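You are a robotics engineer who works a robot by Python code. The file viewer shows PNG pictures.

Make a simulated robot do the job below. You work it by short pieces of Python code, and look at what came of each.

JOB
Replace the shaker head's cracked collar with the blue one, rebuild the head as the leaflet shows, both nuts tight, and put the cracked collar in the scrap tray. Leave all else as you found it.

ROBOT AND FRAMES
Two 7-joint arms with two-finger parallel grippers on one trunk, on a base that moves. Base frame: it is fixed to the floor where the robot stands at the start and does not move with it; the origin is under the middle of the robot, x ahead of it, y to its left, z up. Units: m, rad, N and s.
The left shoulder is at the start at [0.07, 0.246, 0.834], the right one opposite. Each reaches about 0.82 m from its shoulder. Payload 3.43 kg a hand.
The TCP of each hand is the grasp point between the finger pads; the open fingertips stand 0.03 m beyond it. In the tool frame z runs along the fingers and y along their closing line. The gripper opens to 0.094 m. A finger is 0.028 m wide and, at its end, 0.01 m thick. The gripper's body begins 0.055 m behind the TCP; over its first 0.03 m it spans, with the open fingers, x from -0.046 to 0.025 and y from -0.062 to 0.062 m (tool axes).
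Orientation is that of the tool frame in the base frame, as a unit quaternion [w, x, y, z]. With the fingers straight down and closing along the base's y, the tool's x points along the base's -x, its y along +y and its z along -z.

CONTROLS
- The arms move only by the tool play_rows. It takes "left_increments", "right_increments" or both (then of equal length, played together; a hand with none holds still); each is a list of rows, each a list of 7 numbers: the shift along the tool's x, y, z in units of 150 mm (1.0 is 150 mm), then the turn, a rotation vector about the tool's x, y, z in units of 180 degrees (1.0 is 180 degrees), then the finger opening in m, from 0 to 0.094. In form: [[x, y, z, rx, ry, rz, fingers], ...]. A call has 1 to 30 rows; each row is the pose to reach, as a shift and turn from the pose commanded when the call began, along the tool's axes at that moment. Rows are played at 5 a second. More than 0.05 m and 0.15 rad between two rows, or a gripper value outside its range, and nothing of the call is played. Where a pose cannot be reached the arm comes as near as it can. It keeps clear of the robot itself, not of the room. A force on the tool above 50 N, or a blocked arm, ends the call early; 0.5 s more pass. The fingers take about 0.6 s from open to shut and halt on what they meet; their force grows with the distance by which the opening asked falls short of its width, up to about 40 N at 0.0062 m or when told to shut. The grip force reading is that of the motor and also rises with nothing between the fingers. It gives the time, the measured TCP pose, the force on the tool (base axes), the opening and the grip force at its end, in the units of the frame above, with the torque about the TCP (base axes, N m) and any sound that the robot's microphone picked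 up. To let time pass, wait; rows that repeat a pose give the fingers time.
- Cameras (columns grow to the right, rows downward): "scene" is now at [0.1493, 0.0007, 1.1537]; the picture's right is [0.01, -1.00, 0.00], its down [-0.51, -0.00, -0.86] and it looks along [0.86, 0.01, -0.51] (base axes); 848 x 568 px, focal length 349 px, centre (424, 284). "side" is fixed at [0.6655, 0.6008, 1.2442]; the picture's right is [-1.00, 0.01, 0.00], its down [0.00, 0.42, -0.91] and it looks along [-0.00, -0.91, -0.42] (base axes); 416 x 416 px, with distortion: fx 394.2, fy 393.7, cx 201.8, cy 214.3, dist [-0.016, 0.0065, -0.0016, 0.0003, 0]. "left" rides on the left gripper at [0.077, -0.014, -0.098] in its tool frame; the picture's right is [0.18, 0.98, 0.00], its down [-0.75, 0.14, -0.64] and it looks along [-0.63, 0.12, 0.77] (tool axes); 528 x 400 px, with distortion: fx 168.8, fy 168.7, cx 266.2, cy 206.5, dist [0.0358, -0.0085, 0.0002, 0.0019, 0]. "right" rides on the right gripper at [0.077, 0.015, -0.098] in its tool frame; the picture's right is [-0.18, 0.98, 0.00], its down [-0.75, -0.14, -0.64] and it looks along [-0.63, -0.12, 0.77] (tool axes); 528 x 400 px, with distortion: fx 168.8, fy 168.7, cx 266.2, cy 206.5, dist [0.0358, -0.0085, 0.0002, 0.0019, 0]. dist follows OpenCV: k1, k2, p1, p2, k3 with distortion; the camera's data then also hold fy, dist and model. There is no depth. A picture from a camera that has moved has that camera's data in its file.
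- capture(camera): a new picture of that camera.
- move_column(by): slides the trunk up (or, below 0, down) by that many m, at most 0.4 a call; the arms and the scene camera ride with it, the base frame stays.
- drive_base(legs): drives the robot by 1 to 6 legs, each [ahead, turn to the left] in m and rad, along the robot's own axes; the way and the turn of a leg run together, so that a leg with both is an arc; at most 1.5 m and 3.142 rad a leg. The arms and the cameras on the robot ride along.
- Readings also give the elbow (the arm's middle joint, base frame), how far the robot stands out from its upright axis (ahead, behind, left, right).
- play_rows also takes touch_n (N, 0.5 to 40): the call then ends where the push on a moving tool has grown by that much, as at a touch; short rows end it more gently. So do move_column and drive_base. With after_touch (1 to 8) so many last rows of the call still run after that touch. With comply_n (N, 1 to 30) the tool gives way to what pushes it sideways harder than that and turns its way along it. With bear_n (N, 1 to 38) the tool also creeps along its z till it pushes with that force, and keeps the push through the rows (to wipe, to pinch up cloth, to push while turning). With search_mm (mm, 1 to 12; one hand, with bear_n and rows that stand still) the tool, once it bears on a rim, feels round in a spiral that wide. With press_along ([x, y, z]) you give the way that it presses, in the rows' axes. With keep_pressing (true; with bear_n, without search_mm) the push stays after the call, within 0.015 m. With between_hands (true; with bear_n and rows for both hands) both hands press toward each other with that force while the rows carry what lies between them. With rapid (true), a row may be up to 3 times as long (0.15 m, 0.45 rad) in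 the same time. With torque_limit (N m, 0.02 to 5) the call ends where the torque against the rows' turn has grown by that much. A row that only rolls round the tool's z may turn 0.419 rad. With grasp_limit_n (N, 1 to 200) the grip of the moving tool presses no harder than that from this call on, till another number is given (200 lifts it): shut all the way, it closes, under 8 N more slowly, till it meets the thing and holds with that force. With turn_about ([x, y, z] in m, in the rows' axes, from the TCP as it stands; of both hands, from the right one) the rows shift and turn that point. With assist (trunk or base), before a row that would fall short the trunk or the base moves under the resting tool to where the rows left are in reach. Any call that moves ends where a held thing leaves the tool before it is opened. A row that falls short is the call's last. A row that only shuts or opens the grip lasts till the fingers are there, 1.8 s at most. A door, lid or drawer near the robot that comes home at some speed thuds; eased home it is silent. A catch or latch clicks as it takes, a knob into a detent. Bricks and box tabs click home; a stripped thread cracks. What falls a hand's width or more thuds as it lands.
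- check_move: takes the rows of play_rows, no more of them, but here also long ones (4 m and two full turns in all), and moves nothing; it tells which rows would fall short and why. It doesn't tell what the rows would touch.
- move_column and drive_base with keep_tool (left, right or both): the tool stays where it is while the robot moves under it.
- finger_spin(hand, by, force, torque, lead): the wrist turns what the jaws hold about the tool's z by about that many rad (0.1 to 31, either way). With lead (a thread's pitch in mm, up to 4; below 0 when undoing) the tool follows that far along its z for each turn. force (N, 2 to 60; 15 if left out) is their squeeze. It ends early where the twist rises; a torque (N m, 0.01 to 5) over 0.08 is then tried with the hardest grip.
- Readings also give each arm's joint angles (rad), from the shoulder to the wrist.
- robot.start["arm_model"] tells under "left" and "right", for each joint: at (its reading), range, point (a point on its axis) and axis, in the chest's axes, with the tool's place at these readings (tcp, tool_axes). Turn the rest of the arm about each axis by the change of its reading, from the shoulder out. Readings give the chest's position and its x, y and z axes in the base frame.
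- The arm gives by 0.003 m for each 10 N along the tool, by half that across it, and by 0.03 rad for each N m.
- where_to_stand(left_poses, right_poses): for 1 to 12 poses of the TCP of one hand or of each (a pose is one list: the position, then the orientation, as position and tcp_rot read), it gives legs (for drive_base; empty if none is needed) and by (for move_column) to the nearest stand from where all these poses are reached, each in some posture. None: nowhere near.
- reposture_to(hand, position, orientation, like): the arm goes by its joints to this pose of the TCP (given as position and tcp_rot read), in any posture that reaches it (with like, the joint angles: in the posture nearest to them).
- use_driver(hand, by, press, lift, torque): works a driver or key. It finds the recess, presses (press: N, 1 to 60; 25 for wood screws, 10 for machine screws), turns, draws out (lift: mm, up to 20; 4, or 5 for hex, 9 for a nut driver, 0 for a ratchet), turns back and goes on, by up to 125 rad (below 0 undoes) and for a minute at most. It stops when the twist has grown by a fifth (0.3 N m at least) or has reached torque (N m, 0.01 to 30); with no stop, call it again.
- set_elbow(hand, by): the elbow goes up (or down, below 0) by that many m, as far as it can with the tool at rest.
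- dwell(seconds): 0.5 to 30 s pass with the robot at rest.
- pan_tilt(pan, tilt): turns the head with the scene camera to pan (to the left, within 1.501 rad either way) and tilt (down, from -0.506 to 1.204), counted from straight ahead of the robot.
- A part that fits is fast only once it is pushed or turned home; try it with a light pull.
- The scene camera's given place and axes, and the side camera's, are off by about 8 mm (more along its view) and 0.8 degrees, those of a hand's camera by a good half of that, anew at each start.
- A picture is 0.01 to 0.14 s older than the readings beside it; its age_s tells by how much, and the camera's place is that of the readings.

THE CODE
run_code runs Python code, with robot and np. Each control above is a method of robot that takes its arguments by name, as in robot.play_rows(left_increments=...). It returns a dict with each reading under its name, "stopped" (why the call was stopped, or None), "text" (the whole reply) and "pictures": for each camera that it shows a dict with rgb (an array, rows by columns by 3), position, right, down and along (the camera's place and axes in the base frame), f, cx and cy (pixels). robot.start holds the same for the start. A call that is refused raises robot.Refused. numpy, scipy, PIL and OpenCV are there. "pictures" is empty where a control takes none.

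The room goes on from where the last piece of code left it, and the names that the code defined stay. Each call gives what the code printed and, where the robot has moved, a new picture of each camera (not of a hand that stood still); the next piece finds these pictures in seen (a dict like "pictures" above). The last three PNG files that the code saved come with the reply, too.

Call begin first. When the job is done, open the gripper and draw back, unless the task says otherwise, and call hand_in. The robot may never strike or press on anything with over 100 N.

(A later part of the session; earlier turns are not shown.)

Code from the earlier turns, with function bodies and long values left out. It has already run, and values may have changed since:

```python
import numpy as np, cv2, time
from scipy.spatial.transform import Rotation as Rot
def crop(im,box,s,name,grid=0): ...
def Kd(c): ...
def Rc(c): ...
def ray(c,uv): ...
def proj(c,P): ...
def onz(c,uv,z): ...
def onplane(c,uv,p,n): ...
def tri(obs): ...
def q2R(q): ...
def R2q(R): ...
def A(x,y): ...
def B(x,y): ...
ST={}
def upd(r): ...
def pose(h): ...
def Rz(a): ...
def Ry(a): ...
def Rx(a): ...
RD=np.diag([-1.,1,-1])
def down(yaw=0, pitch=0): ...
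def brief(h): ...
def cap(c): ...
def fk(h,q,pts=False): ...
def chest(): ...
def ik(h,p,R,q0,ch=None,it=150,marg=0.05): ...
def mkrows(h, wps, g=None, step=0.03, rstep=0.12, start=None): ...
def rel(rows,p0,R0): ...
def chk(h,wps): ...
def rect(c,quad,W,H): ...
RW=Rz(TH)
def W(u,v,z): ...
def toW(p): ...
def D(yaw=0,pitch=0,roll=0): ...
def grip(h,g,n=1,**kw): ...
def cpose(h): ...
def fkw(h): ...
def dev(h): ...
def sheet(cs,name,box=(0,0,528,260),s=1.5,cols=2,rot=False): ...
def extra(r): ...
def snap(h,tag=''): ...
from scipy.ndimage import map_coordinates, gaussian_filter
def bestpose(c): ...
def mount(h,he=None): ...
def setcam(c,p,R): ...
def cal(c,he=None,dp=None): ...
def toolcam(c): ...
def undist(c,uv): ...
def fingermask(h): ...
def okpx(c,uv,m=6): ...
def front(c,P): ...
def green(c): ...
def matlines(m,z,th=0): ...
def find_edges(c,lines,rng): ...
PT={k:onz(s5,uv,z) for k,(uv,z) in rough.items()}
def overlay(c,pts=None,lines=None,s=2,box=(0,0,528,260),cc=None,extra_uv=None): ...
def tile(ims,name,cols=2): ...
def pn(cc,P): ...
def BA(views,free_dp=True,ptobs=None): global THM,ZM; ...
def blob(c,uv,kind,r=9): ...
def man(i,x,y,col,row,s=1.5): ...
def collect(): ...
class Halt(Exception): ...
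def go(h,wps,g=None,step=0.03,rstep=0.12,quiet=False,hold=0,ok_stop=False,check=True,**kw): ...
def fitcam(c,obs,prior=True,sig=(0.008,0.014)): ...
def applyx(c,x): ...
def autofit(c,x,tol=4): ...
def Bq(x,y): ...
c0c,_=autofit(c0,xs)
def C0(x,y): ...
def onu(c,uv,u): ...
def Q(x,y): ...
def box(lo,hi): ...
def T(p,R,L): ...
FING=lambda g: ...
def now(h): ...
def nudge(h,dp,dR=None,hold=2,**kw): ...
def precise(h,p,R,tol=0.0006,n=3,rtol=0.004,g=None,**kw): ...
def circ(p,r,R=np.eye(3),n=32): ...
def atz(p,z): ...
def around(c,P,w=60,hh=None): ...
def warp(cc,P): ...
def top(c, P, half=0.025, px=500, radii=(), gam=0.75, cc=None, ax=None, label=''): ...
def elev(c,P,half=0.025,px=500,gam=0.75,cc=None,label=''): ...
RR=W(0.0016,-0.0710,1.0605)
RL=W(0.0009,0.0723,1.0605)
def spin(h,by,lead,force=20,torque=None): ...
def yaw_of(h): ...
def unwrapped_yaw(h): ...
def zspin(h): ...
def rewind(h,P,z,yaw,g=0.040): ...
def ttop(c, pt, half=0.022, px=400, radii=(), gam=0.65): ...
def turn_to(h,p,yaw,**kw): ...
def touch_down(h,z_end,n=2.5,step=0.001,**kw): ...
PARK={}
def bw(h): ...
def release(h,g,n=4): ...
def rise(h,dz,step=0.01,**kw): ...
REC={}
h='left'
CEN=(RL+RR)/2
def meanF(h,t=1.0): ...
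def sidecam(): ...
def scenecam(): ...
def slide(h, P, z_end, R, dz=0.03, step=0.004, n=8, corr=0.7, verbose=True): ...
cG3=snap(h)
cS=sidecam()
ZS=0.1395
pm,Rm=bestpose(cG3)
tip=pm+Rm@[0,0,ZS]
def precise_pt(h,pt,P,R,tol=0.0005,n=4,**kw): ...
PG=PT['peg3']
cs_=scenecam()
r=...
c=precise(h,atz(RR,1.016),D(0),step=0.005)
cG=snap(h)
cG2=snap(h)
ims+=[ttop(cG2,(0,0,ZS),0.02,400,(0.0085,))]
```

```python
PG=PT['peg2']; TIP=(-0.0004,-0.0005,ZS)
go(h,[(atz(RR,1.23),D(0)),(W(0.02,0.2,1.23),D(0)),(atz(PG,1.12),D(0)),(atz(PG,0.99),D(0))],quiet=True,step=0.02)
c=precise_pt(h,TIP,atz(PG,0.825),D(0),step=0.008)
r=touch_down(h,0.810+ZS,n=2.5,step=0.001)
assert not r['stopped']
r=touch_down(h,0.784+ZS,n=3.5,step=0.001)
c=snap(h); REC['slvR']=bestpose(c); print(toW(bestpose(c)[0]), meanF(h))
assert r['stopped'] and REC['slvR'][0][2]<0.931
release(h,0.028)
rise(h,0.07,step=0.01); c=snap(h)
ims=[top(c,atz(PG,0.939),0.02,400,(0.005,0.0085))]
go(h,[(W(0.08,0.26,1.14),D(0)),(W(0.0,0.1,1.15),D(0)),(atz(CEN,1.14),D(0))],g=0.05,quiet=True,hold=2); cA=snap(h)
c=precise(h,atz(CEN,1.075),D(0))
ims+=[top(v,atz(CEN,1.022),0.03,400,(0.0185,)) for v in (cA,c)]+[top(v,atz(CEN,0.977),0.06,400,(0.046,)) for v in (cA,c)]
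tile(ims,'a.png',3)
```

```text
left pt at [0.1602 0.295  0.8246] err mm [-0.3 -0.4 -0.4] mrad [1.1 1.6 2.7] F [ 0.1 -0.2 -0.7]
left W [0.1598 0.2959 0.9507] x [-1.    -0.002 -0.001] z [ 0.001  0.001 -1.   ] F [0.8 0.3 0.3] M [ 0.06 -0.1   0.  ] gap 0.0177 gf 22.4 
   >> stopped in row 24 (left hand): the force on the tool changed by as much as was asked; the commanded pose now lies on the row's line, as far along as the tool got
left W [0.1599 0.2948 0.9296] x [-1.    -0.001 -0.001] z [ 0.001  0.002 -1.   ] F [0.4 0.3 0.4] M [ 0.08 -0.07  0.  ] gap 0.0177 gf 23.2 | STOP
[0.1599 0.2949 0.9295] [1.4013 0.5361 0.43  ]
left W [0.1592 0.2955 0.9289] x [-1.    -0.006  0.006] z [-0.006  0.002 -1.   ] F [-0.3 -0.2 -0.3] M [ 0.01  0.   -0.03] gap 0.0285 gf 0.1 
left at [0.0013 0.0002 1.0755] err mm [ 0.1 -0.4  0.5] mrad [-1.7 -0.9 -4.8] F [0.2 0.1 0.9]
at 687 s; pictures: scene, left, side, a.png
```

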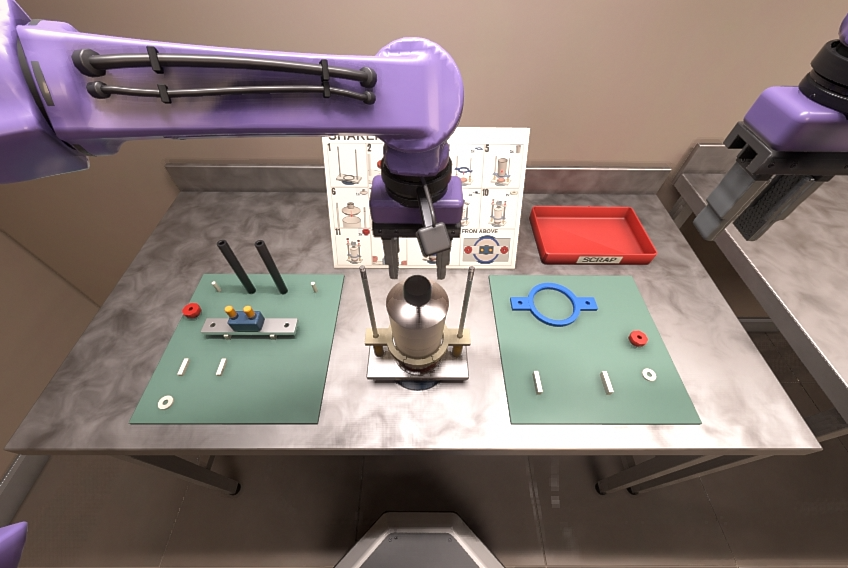

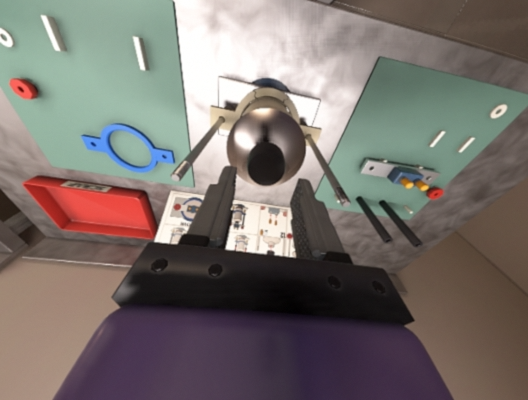

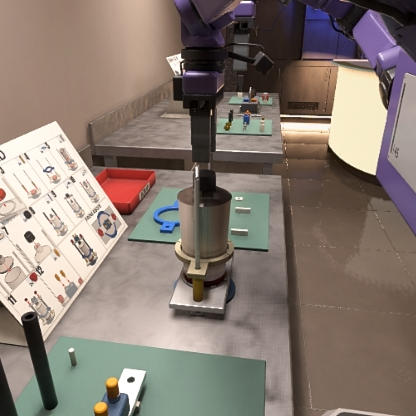

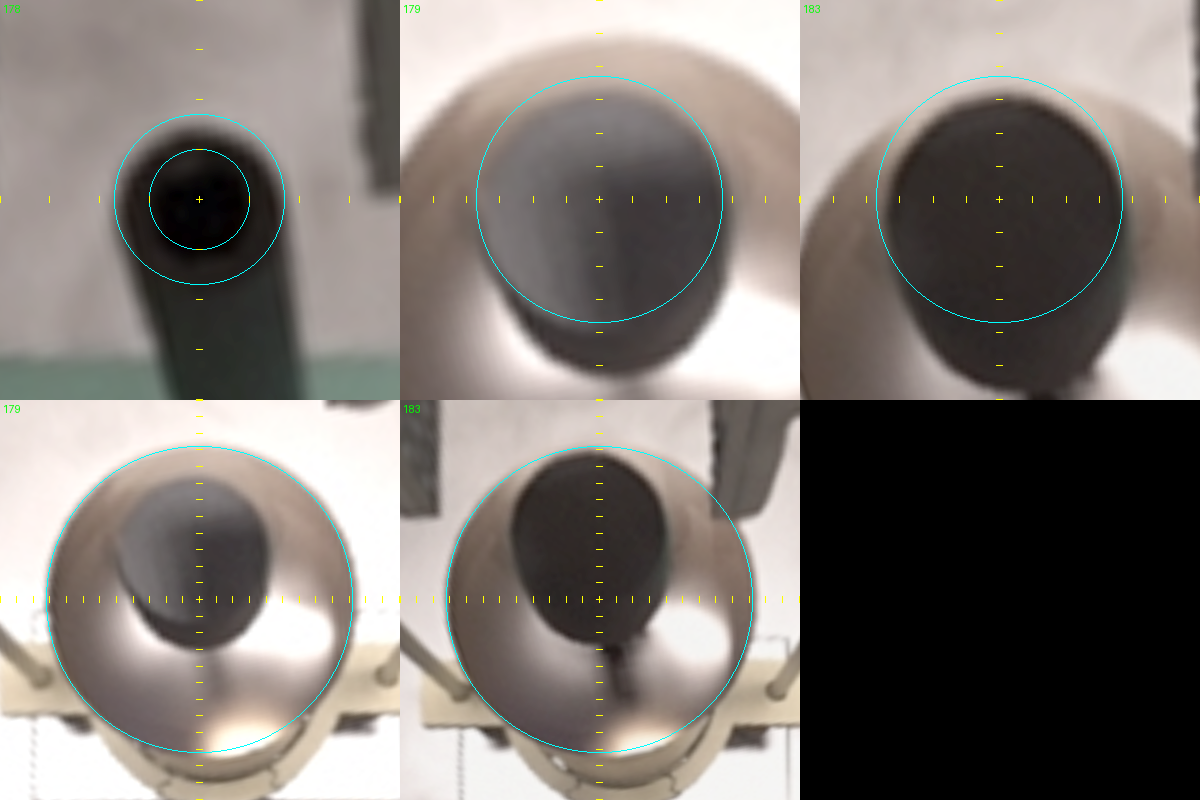

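```python
CAPC=CEN+RW@[-0.001,-0.0006,0]
c=precise(h,atz(CAPC,1.028),D(0),step=0.006)
cS0=sidecam()
grip(h,0.0,n=2,grasp_limit_n=20)
print(meanF(h))
cG=snap(h); REC['cap_on']=bestpose(cG); print(toW(REC['cap_on'][0]))
rise(h,0.005,step=0.001,touch_n=10,hold=2); bw(h); print(meanF(h))
cS=sidecam(); cG2=snap(h)
tile([elev(v,atz(CEN,0.99),0.06,500,cc=v) for v in (cS0,cS)]+[ttop(v,(0,0,0.02),0.06,500) for v in(cG,cG2)],'a.png',2)
```

```text
left at [0.0008 0.0001 1.028 ] err mm [0.5 0.  0. ] mrad [-2.8 -0.9  4.1] F [ 1.1 -0.1  0.5]
left W [ 0.0012 -0.0002  1.0292] x [-1.     0.005 -0.002] z [ 0.002 -0.002 -1.   ] F [ 0.1 -0.5  0.5] M [0.01 0.   0.03] gap 0.0391 gf 20.4 
[-0.0378 -0.0164  0.22  ]
[ 0.0013 -0.      1.0289]
left W [ 0.0016 -0.0001  1.0323] x [-1.     0.006 -0.001] z [ 0.001 -0.001 -1.   ] F [ 0.3 -1.3 -0.1] M [-0.01  0.02  0.01] gap 0.0391 gf 19.8 
[ 0.0264  0.0855 -0.09  ]
at 697 s; pictures: scene, left, side, a.png
```

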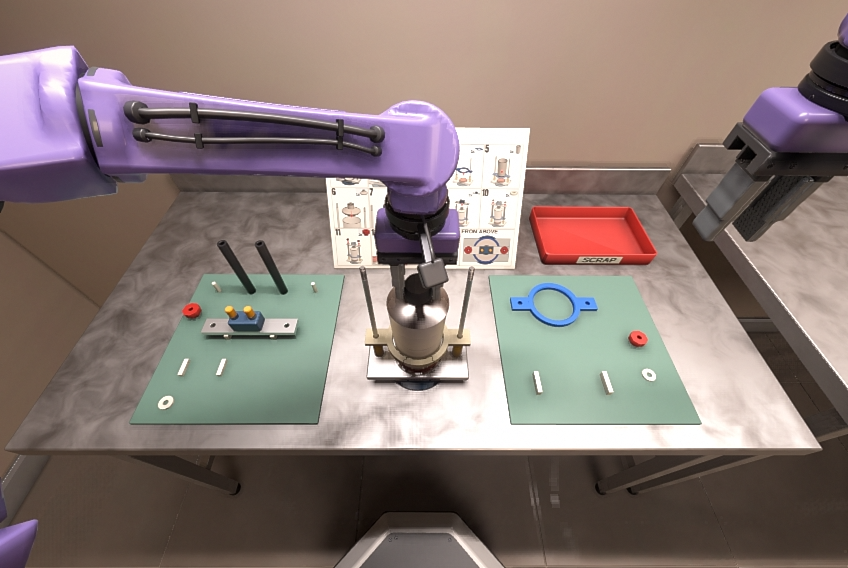

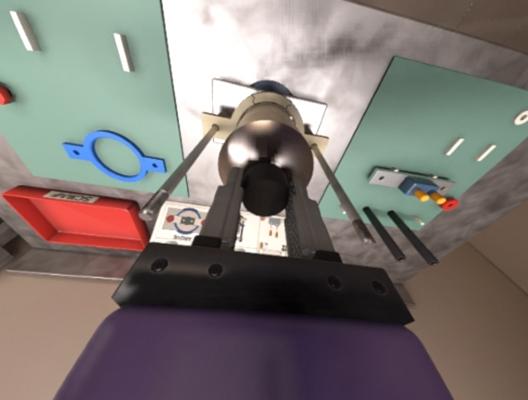

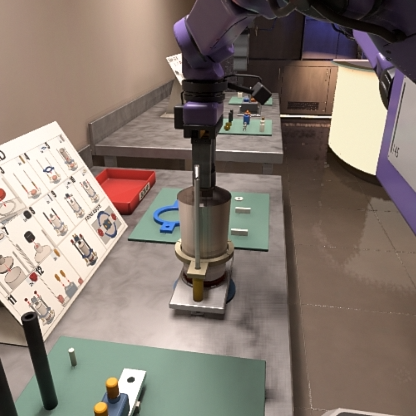

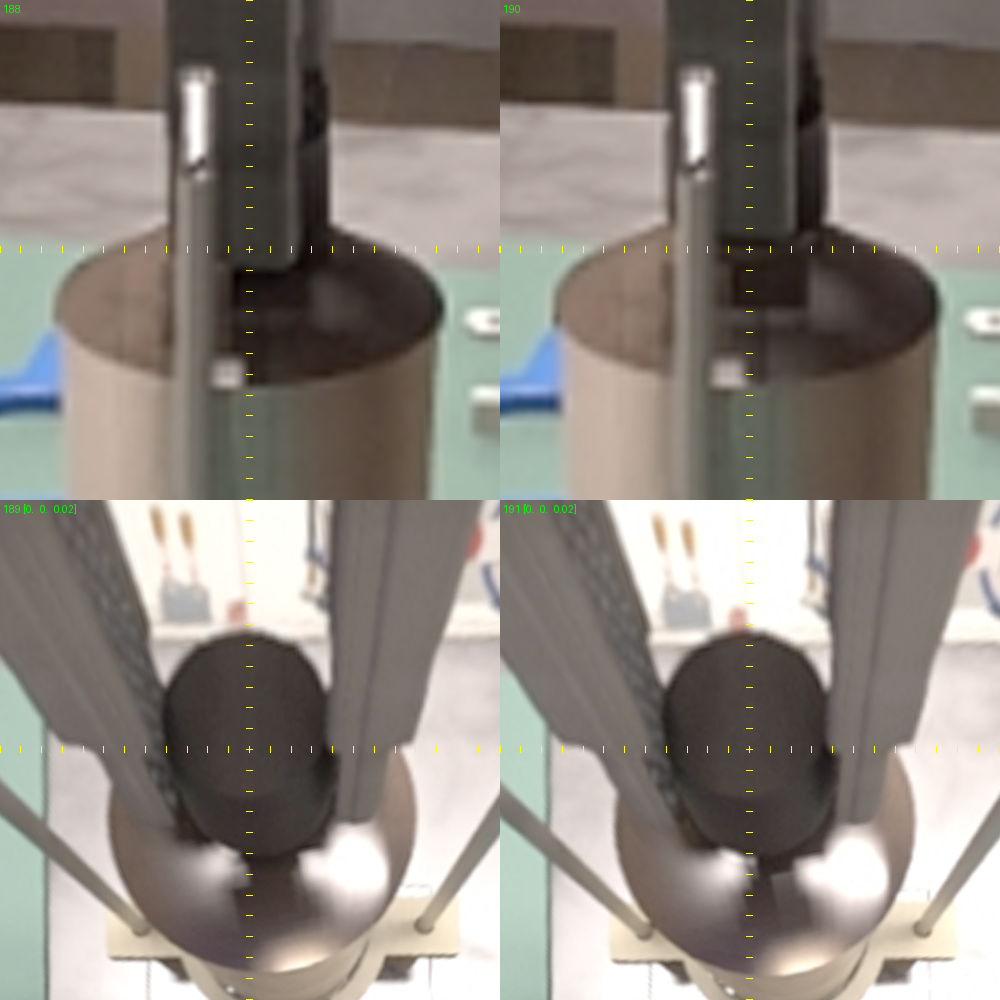

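```python
ok=slide(h,REC['cap_on'][0],1.065,D(0),dz=0.018,step=0.002,n=4); assert ok
cS=sidecam(); cG3=snap(h); CAP_REF=cG3
PARK['cap']=W(-0.082,0.325,0.79)
go(h,[(atz(CEN,1.13),D(0)),(W(-0.02,0.22,1.13),D(0)),(atz(PARK['cap'],1.0),D(0)),(atz(PARK['cap'],0.86),D(0))],quiet=True,step=0.025)
c=precise(h,atz(PARK['cap'],0.833),D(0),step=0.008)
r=touch_down(h,0.816,n=2.5,step=0.0008); assert r['stopped']
c=snap(h); REC['cap']=bestpose(c); print(toW(REC['cap'][0]))
release(h,0.052); c1=snap(h)
rise(h,0.05)
go(h,[(W(-0.05,0.28,1.12),D(0)),(W(0.0,0.1,1.14),D(0)),(atz(CEN,1.13),D(0))],g=0.046,quiet=True,hold=2); cA=snap(h)
c=precise(h,atz(CEN,1.075),D(0)); cS2=sidecam()
ims=[ttop(v,(0,0,0.007),0.03,400,(0.019,)) for v in(cG3,c1)]+[elev(cS2,atz(CEN,1.0),0.04,400,cc=cS2)]+[top(v,atz(CEN,1.015),0.03,400,(0.015,)) for v in (cA,c)]+[top(c,atz(CEN,0.977),0.06,400,(0.046,))]
tile(ims,'a.png',3)
```

```text
left W [0.001  0.0012 1.0511] x [-1.     0.005 -0.001] z [ 0.001 -0.002 -1.   ] F [ 0.3  0.4 -0.4] M [-0.03 -0.   -0.02] gap 0.0391 gf 19.1 
left W [0.0011 0.0006 1.0653] x [-1.     0.005 -0.001] z [ 0.001 -0.001 -1.   ] F [-0.4 -0.3  0.8] M [ 0.03  0.   -0.03] gap 0.0391 gf 19.5 
left at [-0.0817  0.3256  0.8325] err mm [ 0.3  0.6 -0.5] mrad [-2.1 -0.6 -5.2] F [-0.5  0.2  0.1]
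   >> stopped in row 15 (left hand): the force on the tool changed by as much as was asked; the commanded pose now lies on the row's line, as far along as the tool got
left W [-0.0815  0.3242  0.8235] x [-1.     0.005 -0.002] z [ 0.002 -0.002 -1.   ] F [ 0.3 -0.9  0.7] M [-0.   -0.04  0.  ] gap 0.0391 gf 20.2 | STOP
[-0.0819  0.3245  0.8226]
left W [-0.0815  0.3243  0.823 ] x [-1.     0.004 -0.001] z [ 0.001 -0.002 -1.   ] F [-0.4  0.2  0. ] M [-0.02  0.02 -0.01] gap 0.0514 gf 0.1 
left at [0.0015 0.0003 1.0748] err mm [ 0.3 -0.4 -0.2] mrad [ 0.1 -0.7  2.6] F [-0.3 -0.1 -0.1]
at 723 s; pictures: scene, left, side, a.png
```

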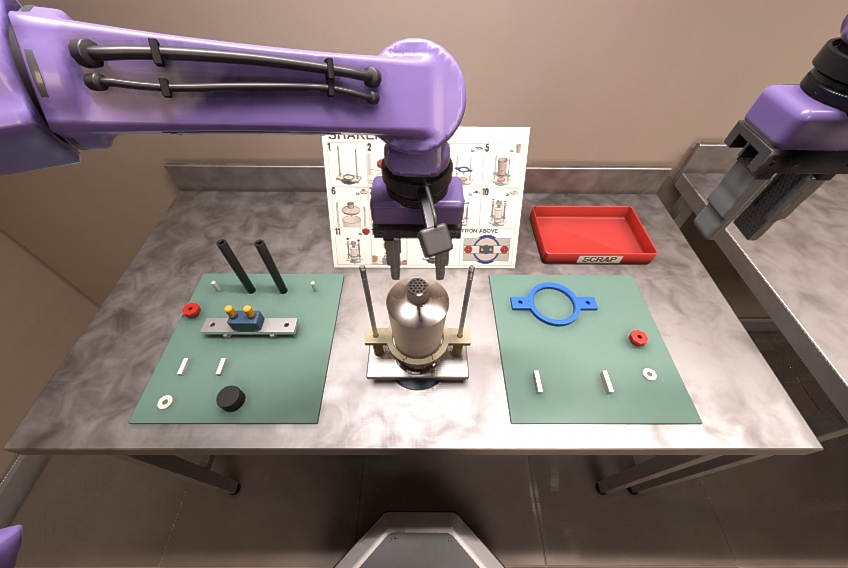

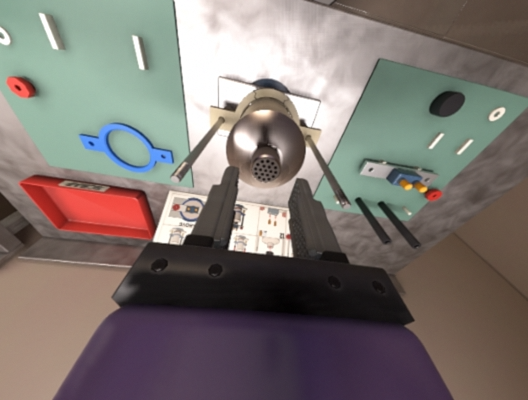

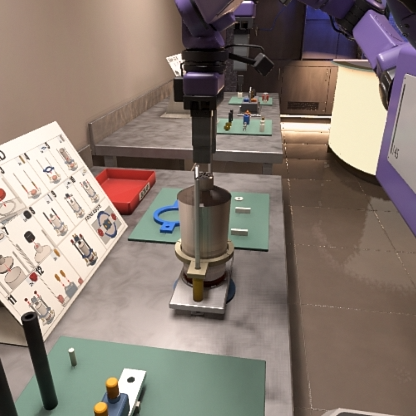

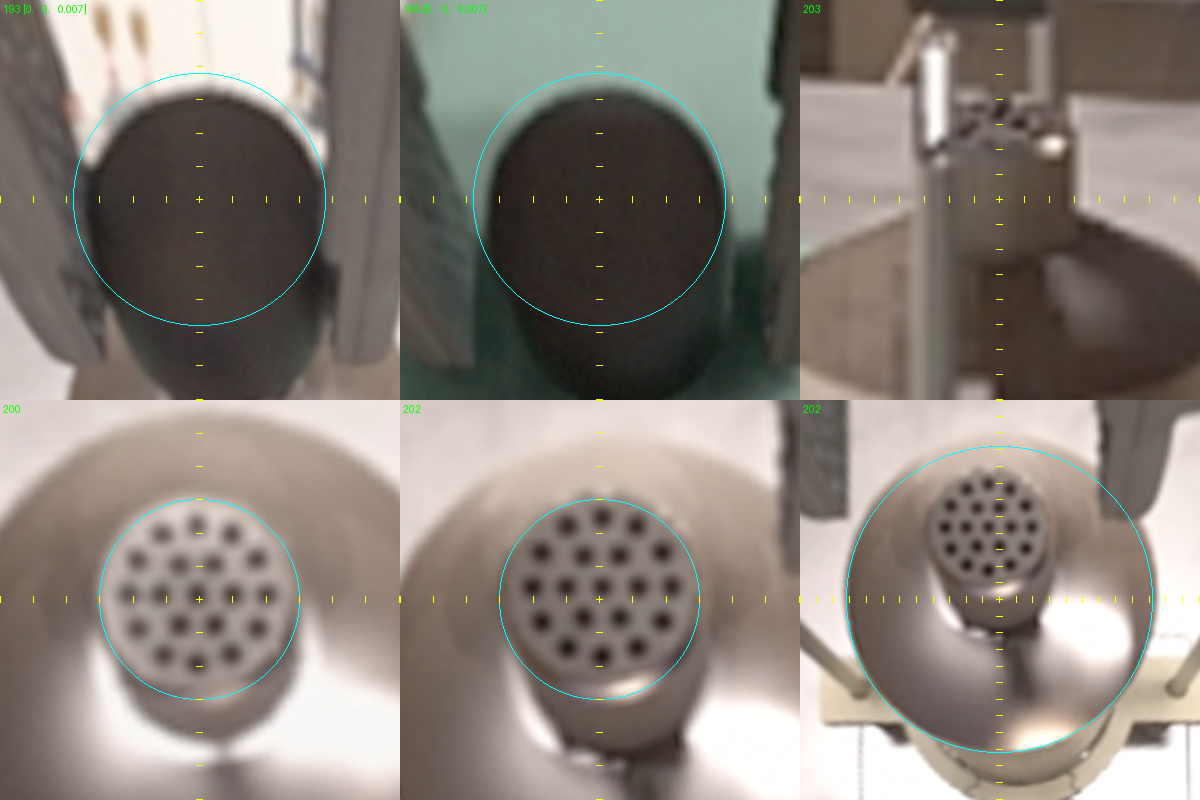

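```python
def dark(c,P,r=2.2):
    cc=cal(c); uv=proj(cc,P)[0]; g=c['rgb'].astype(float).mean(2); g=cv2.resize(gaussian_filter(g,0.5),None,fx=8,fy=8,interpolation=cv2.INTER_CUBIC)
    x0,y0=int((uv[0]+.5)*8),int((uv[1]+.5)*8); k=int(r*8); w=g[y0-k:y0+k+1,x0-k:x0+k+1]; j,i=np.unravel_index(w.argmin(),w.shape)
    return np.array([(x0-k+i+.5)/8-.5,(y0-k+j+.5)/8-.5])
c=precise(h,atz(CEN,1.0285),D(0),step=0.006); cB=c
grip(h,0.0,n=2,grasp_limit_n=25)
print(meanF(h))
cG=snap(h); REC['lid_on']=bestpose(cG); print(toW(REC['lid_on'][0]))
rise(h,0.005,step=0.001,touch_n=10,hold=2); bw(h); print(meanF(h))
cS=sidecam(); cG2=snap(h)
ok=slide(h,REC['lid_on'][0],1.06,D(0),dz=0.014,step=0.002,n=4); print(ok)
cS2=sidecam(); cG3=snap(h); LID_REF=cG3
tile([elev(v,atz(CEN,0.99),0.06,500,cc=v) for v in (cS,cS2)]+[ttop(v,(0,0,0.012),0.022,500,(0.015,)) for v in(cB,cG,cG2,cG3)],'a.png',3)
```

```text
left at [0.0008 0.0006 1.0286] err mm [-0.5 -0.1  0.1] mrad [0.3 0.2 3.3] F [-0.5  0.7  0.1]
left W [0.0017 0.002  1.0278] x [-1.    -0.003  0.001] z [-0.001  0.001 -1.   ] F [-0.2 -1.1 -0.1] M [0.01 0.02 0.01] gap 0.031 gf 23.4 
[-0.2355 -0.3532  0.27  ]
[0.0015 0.0016 1.0279]
left W [0.0018 0.0006 1.0332] x [-1.    -0.003 -0.001] z [ 0.001  0.    -1.   ] F [ 1.3  0.9 -0.2] M [-0.01  0.02  0.01] gap 0.031 gf 23.2 
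[ 0.0711  0.3665 -1.    ]
left W [0.0008 0.0032 1.0477] x [-1.    -0.003  0.   ] z [-0.    -0.001 -1.   ] F [-0.  -0.4 -0.8] M [ 0.01  0.03 -0.07] gap 0.031 gf 23.8 
left W [0.0006 0.0012 1.0584] x [-1.    -0.003 -0.001] z [ 0.001 -0.001 -1.   ] F [-0.1  1.1 -0.8] M [0.04 0.01 0.  ] gap 0.031 gf 22.7 
True
at 734 s; pictures: scene, left, side, a.png
```

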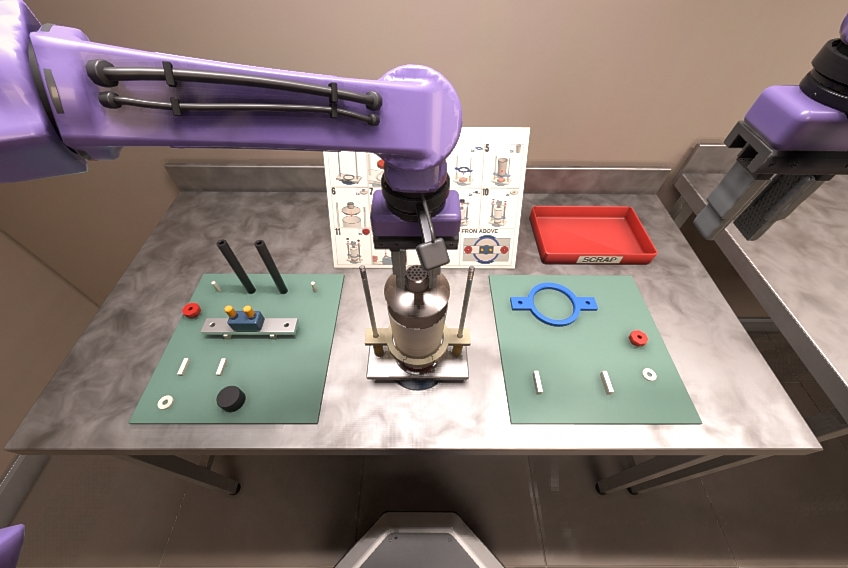

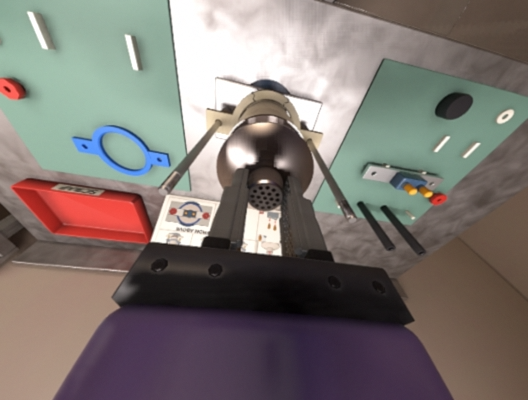

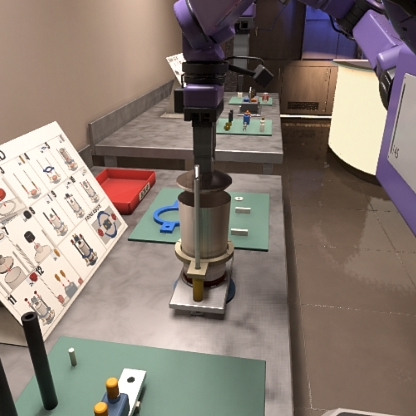

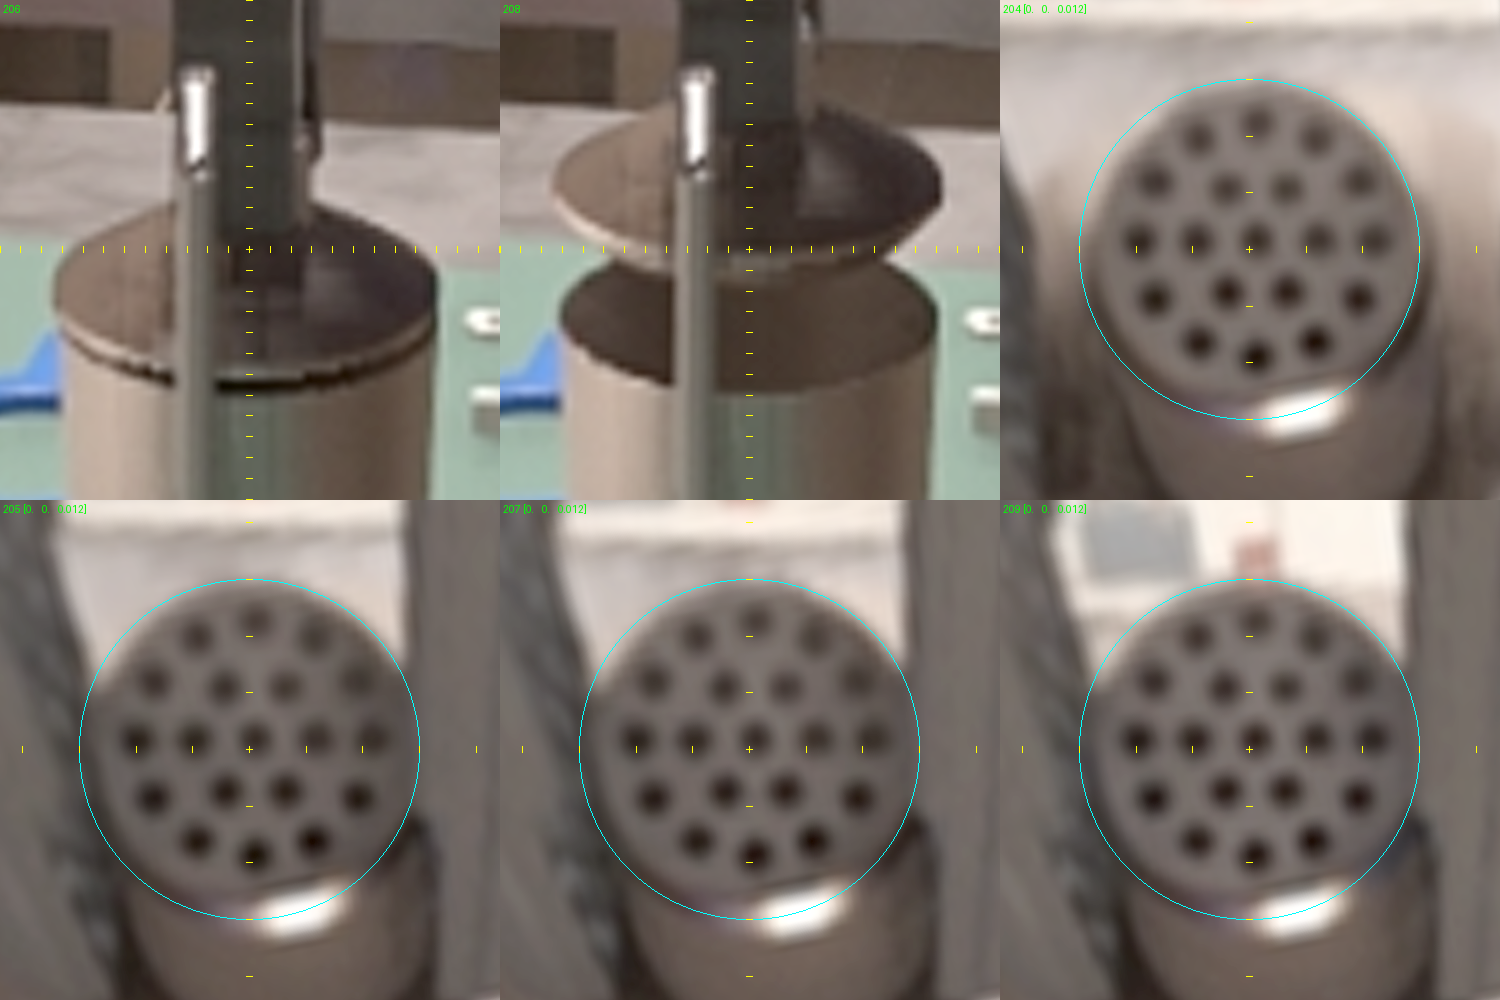

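```python
PARK['lid']=W(-0.068,0.222,0.79)
go(h,[(atz(CEN,1.15),D(0))],quiet=True,step=0.012); cA=snap(h)
go(h,[(W(-0.03,0.22,1.15),D(0)),(W(-0.04,0.222,1.0),D(0)),(atz(PARK['lid'],0.89),D(0))],quiet=True,step=0.025)
c=precise(h,atz(PARK['lid'],0.862),D(0),step=0.008)
r=touch_down(h,0.838,n=2.5,step=0.0008); assert r['stopped']
print(meanF(h))
c=snap(h); REC['lid']=bestpose(c); print(toW(REC['lid'][0]))
```

```text
left at [-0.0678  0.2223  0.8619] err mm [ 0.2  0.3 -0.1] mrad [-1.4 -1.   3.5] F [-0.6 -0.2 -1. ]
   >> stopped in row 18 (left hand): the force on the tool changed by as much as was asked; the commanded pose now lies on the row's line, as far along as the tool got
left W [-0.0682  0.2224  0.85  ] x [-1.    -0.004 -0.001] z [ 0.001  0.    -1.   ] F [ 0.6  0.2 -0.1] M [ 0.05  0.01 -0.02] gap 0.031 gf 23.6 | STOP
[-0.1662 -0.1593  0.65  ]
[-0.0679  0.223   0.8504]
at 749 s; pictures: scene, left, side
```

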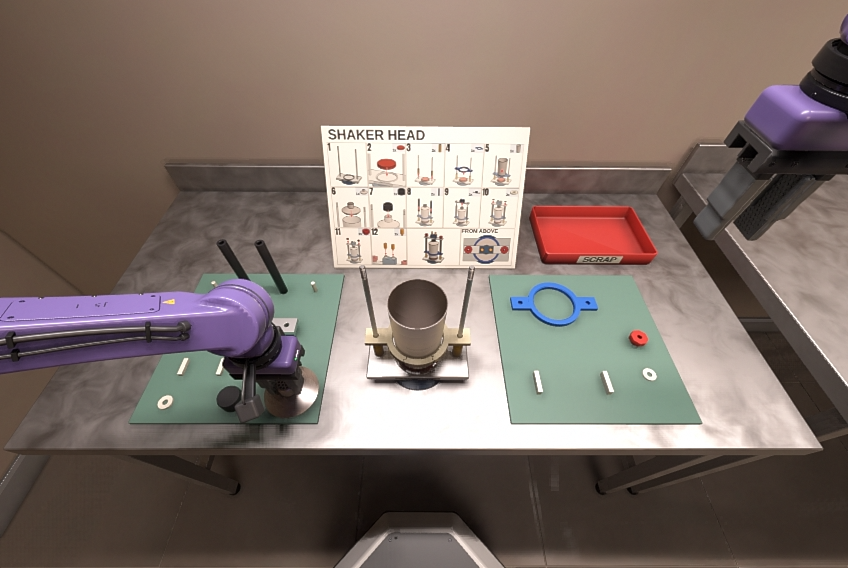

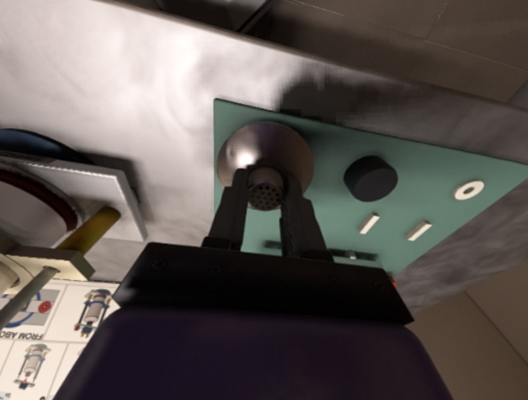

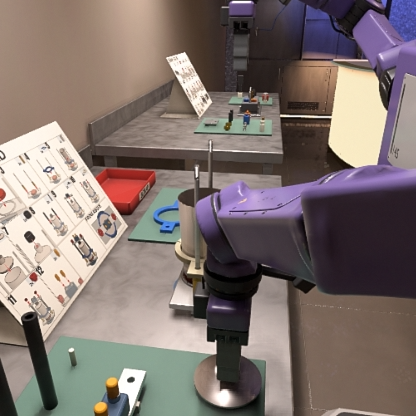

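```python
release(h,0.046); c1=snap(h)
rise(h,0.05)
go(h,[(W(-0.02,0.25,1.0),D(0)),(W(0.0,0.22,1.13),D(-45)),(W(0.0,0.05,1.14),D(-90))],g=0.03,quiet=True,hold=2); cA=snap(h)
go(h,[(W(-0.044,0.0,1.13),D(-90))],quiet=True)
c=precise(h,W(-0.044,0.0005,1.06),D(-90),step=0.012); cS=sidecam(); cs_=scenecam()
ims=[top(v,atz(CEN,0.9735),0.06,520,(0.0455,)) for v in (cA,c)]+[top(cs_,atz(CEN,0.9735),0.06,520,(0.0455,),cc=cs_),elev(cS,atz(CEN,0.90),0.1,520,cc=cS),elev(c0c,atz(CEN,0.90),0.1,520,cc=c0c),ttop(c1,(0,0,0.012),0.022,520,(0.015,))]
tile(ims,'a.png',3)
```

```text
left W [-0.0677  0.2224  0.85  ] x [-1.     0.003 -0.   ] z [ 0.  0. -1.] F [ 1.1 -0.6 -0.2] M [0.01 0.01 0.01] gap 0.0459 gf 0.0 
left at [-0.0445  0.0007  1.061 ] err mm [-0.5  0.2  1. ] mrad [ 4.5 -2.9  3.1] F [ 0.3 -0.  -0.3]
at 760 s; pictures: scene, left, side, a.png
```

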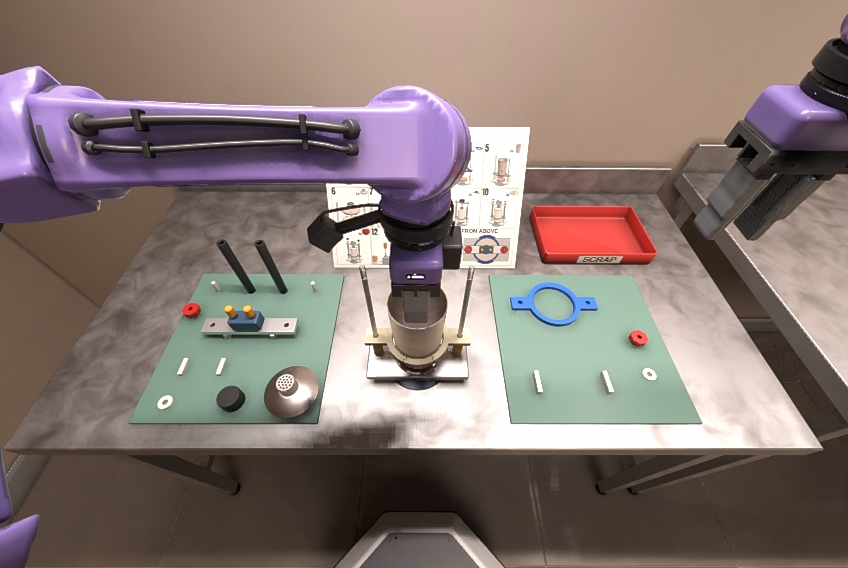

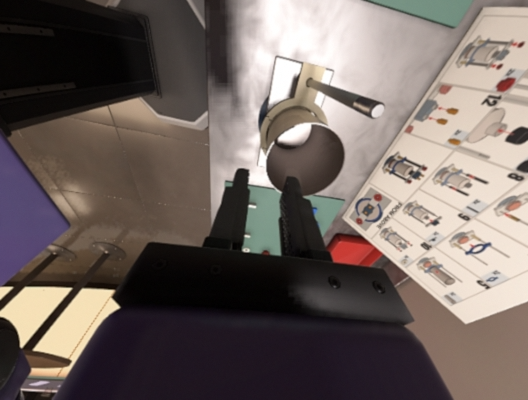

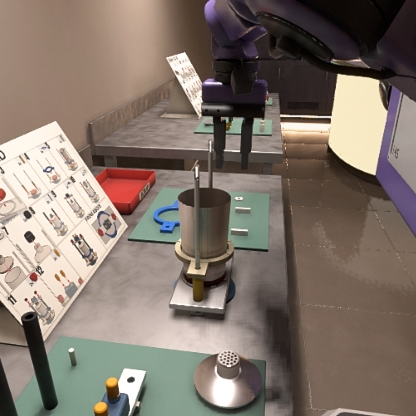

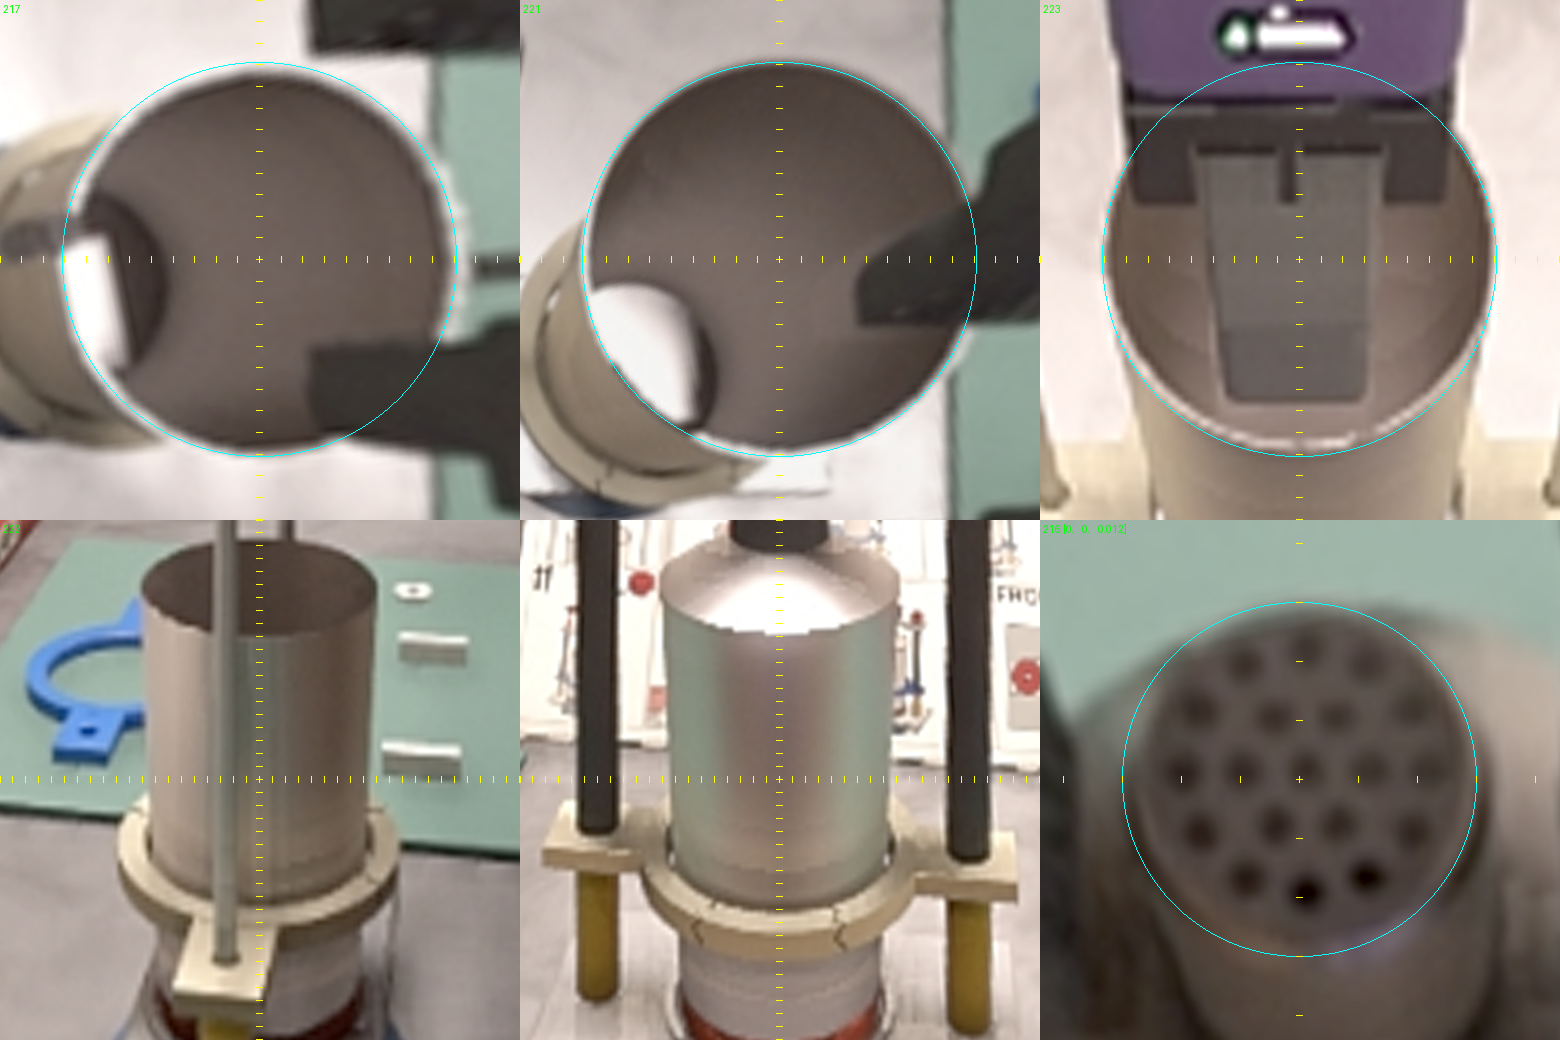

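```python
RT=RW@Ry(-2.3)@Rz(-90)@RD
PTN=W(-0.0424,0.0005,0.977)
print(chk(h,[(atz(PTN,0.977),RT),(atz(PTN,1.1),RT),(atz(PTN,1.24),RT),(W(-0.05,0.30,1.24),RT),(W(-0.05,0.30,0.94),RT)]))
go(h,(atz(PTN,1.015),RT),g=0.022,step=0.01,touch_n=4,quiet=True)
go(h,(atz(PTN,0.985),RT),g=0.022,step=0.004,touch_n=3,quiet=True)
c=precise(h,PTN,RT,step=0.004); cB=c; cS0=sidecam()
go(h,(cpose(h)[0],None),g=0.010,hold=3,check=False)
grip(h,0.0,n=2,grasp_limit_n=40)
print(meanF(h))
cG=snap(h); REC['tin_on']=bestpose(cG); print(toW(REC['tin_on'][0])); cS1=sidecam()
rise(h,0.006,step=0.001,touch_n=10,hold=2); bw(h); print(meanF(h))
cS2=sidecam(); cG2=snap(h)
tile([elev(v,atz(CEN,0.90),0.1,520,cc=v) for v in (cS0,cS1,cS2)]+[top(v,atz(CEN,z),0.06,520,(0.0455,)) for v,z in((cB,0.974),(cG,0.974),(cG2,0.980))],'a.png',3)
```

```text
every row is in reach
left at [-0.0422  0.001   0.9769] err mm [ 0.2  0.5 -0.1] mrad [-2.3 -3.1  3.4] F [1.1 0.6 0.5]
left W [-0.0419  0.001   0.9768] x [-0.003  1.    -0.002] z [ 0.045 -0.002 -0.999] F [ 1.1  0.1 -0.2] M [ 0.03 -0.02  0.  ] gap 0.0097 gf 0.1 
    meas-cmd mm [ 0.5  0.1 -1.4] mrad [ 2.4 -1.6  5.9]  fk-cmd [ 1.7 -1.1  0.5] q [ 1.98  0.39  1.3   1.94 -0.82 -1.6   0.38] elb [-0.11  0.32  1.23] chest z 1.1302
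left W [-0.0413  0.0012  0.9775] x [-0.004  1.    -0.001] z [ 0.044 -0.001 -0.999] F [0.4 0.3 0.7] M [0.   0.06 0.05] gap 0.0059 gf 40.4 
[ 0.5687 -0.1288  0.37  ]
[-0.0422  0.0008  0.9775]
left W [-0.0428  0.0014  0.9831] x [-0.003  1.    -0.002] z [ 0.04  -0.002 -0.999] F [-0.2 -0.3 -1.8] M [ 0.03  0.09 -0.01] gap 0.0059 gf 40.2 
[ 0.0115 -0.0082 -2.11  ]
at 773 s; pictures: scene, left, side, a.png
```

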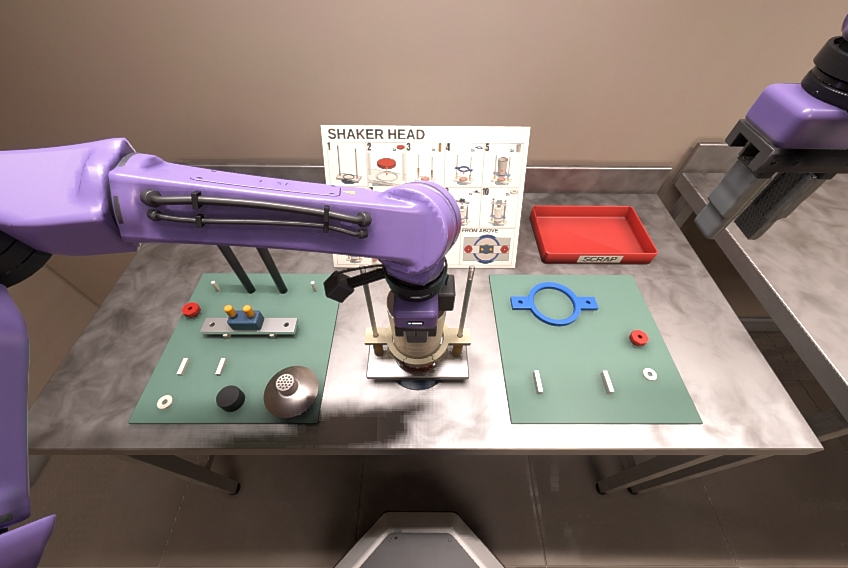

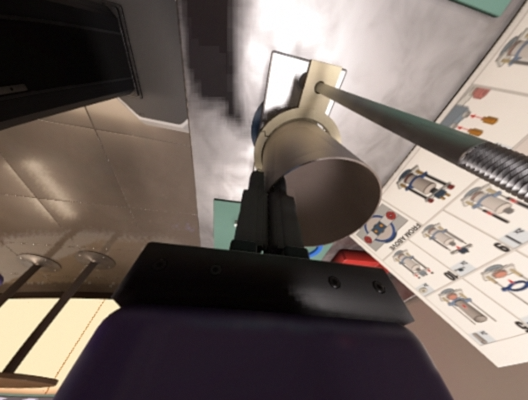

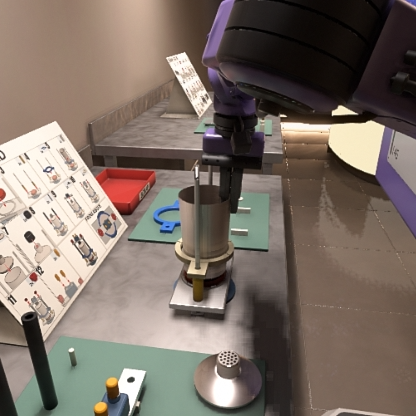

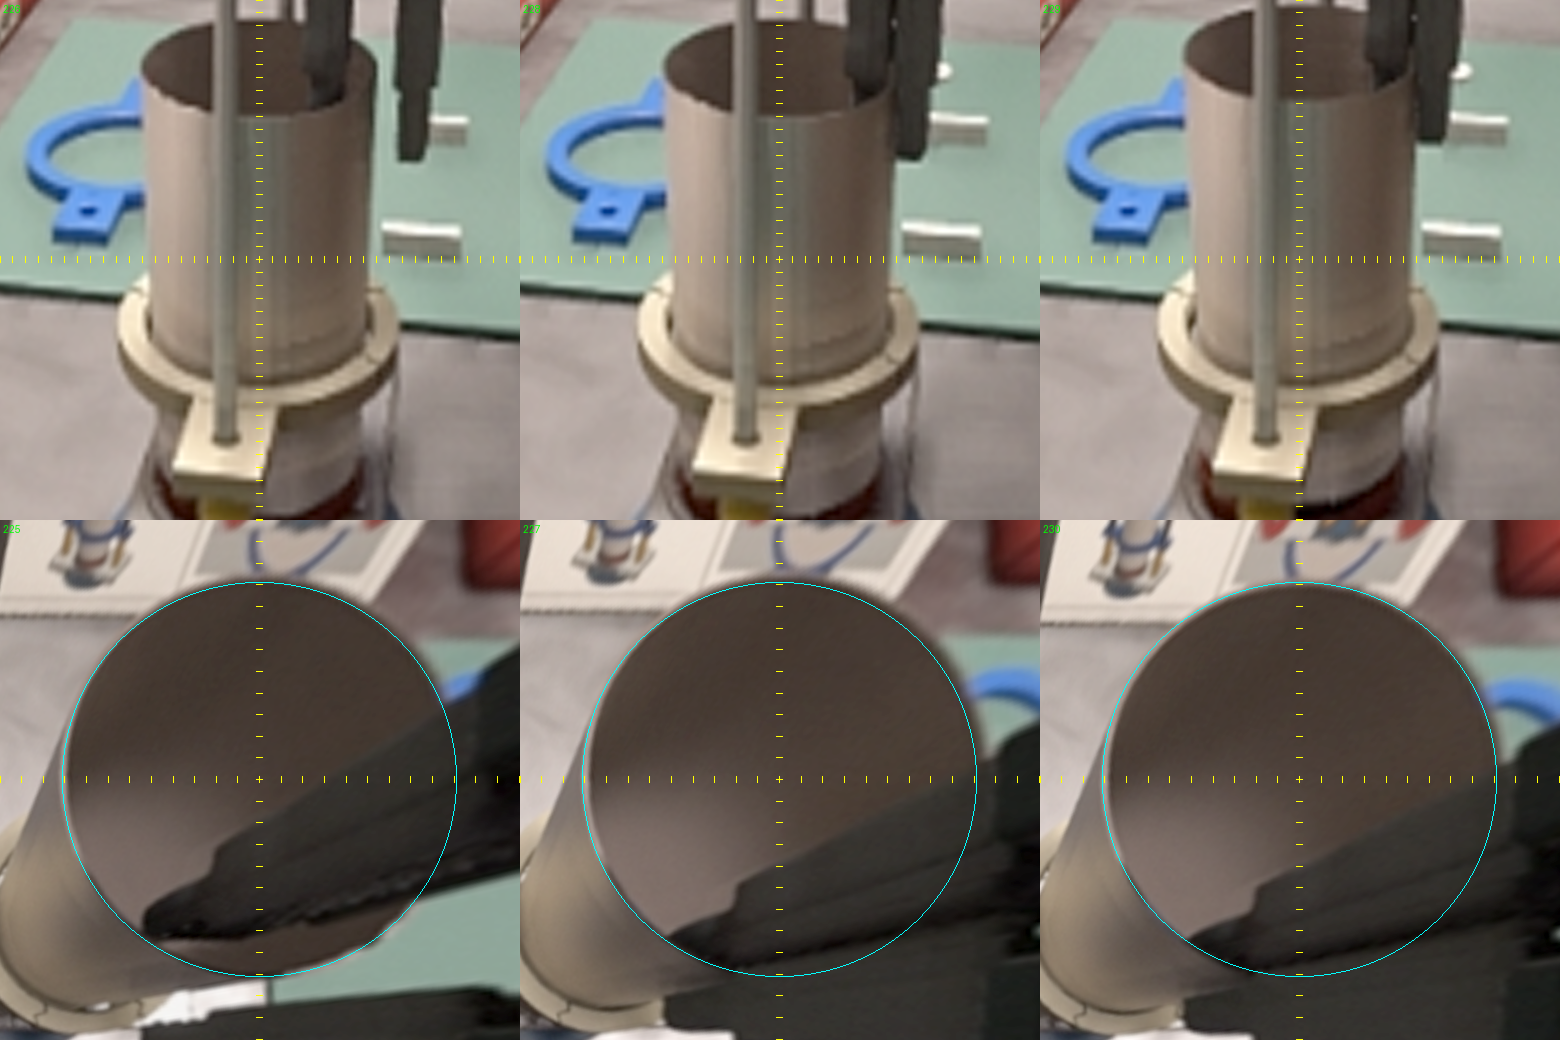

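```python
ok=slide(h,PTN,1.06,RT,dz=0.026,step=0.003,n=5); assert ok
cS3=sidecam(); cG3=snap(h); TIN_REF=cG3
go(h,(atz(PTN,1.245),RT),step=0.012,touch_n=6); cS4=sidecam()
PARK['tin']=W(-0.008,0.302,0.79); OFF=PTN-atz(CEN,PTN[2])
go(h,[(atz(PARK['tin']+OFF,1.245),RT),(atz(PARK['tin']+OFF,1.02),RT)],step=0.015)
tile([elev(v,atz(CEN,z),0.12,520,cc=v) for v,z in ((cS3,0.95),(cS4,1.12))],'a.png',2)
```

```text
left W [-0.0434  0.0001  1.0079] x [-0.003  1.    -0.003] z [ 0.04  -0.002 -0.999] F [ 0.1 -0.5 -2.2] M [-0.    0.07  0.01] gap 0.0059 gf 40.1 
left W [-0.04    0.001   1.0354] x [-0.004  1.    -0.003] z [ 0.04  -0.002 -0.999] F [ 0.2  0.  -1.9] M [-0.01  0.08  0.04] gap 0.0059 gf 39.9 
left W [-0.0421  0.0002  1.06  ] x [-0.003  1.    -0.002] z [ 0.04  -0.002 -0.999] F [-0.3  0.6 -2.8] M [-0.01  0.08  0.  ] gap 0.0059 gf 40.5 
left W [-0.0409 -0.0023  1.2442] x [-0.005  1.    -0.003] z [ 0.039 -0.003 -0.999] F [-0.5  0.3 -1.9] M [-0.03  0.11  0.02] gap 0.0059 gf 40.1 
    meas-cmd mm [ 1.9 -3.  -1.1] mrad [-2.5  0.2  4. ]  fk-cmd [ 1.5 -3.  -0.1] q [ 2.44  0.28  1.43  1.46 -0.02 -2.19  0.4 ] elb [-0.18  0.29  1.35] chest z 1.1302
left W [-0.0499  0.3009  1.0195] x [-0.006  1.     0.003] z [ 0.039  0.003 -0.999] F [-0.1  0.3 -1.7] M [ 0.02  0.12 -0.01] gap 0.0059 gf 40.0 
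    meas-cmd mm [ 2.1 -0.8  0.3] mrad [3.1 0.7 5.6]  fk-cmd [ 1.8 -1.5 -0.8] q [ 2.15  1.42  1.23  2.23 -0.69 -2.07 -0.05] elb [-0.31  0.52  1.16] chest z 1.1278
at 795 s; pictures: scene, left, side, a.png
```

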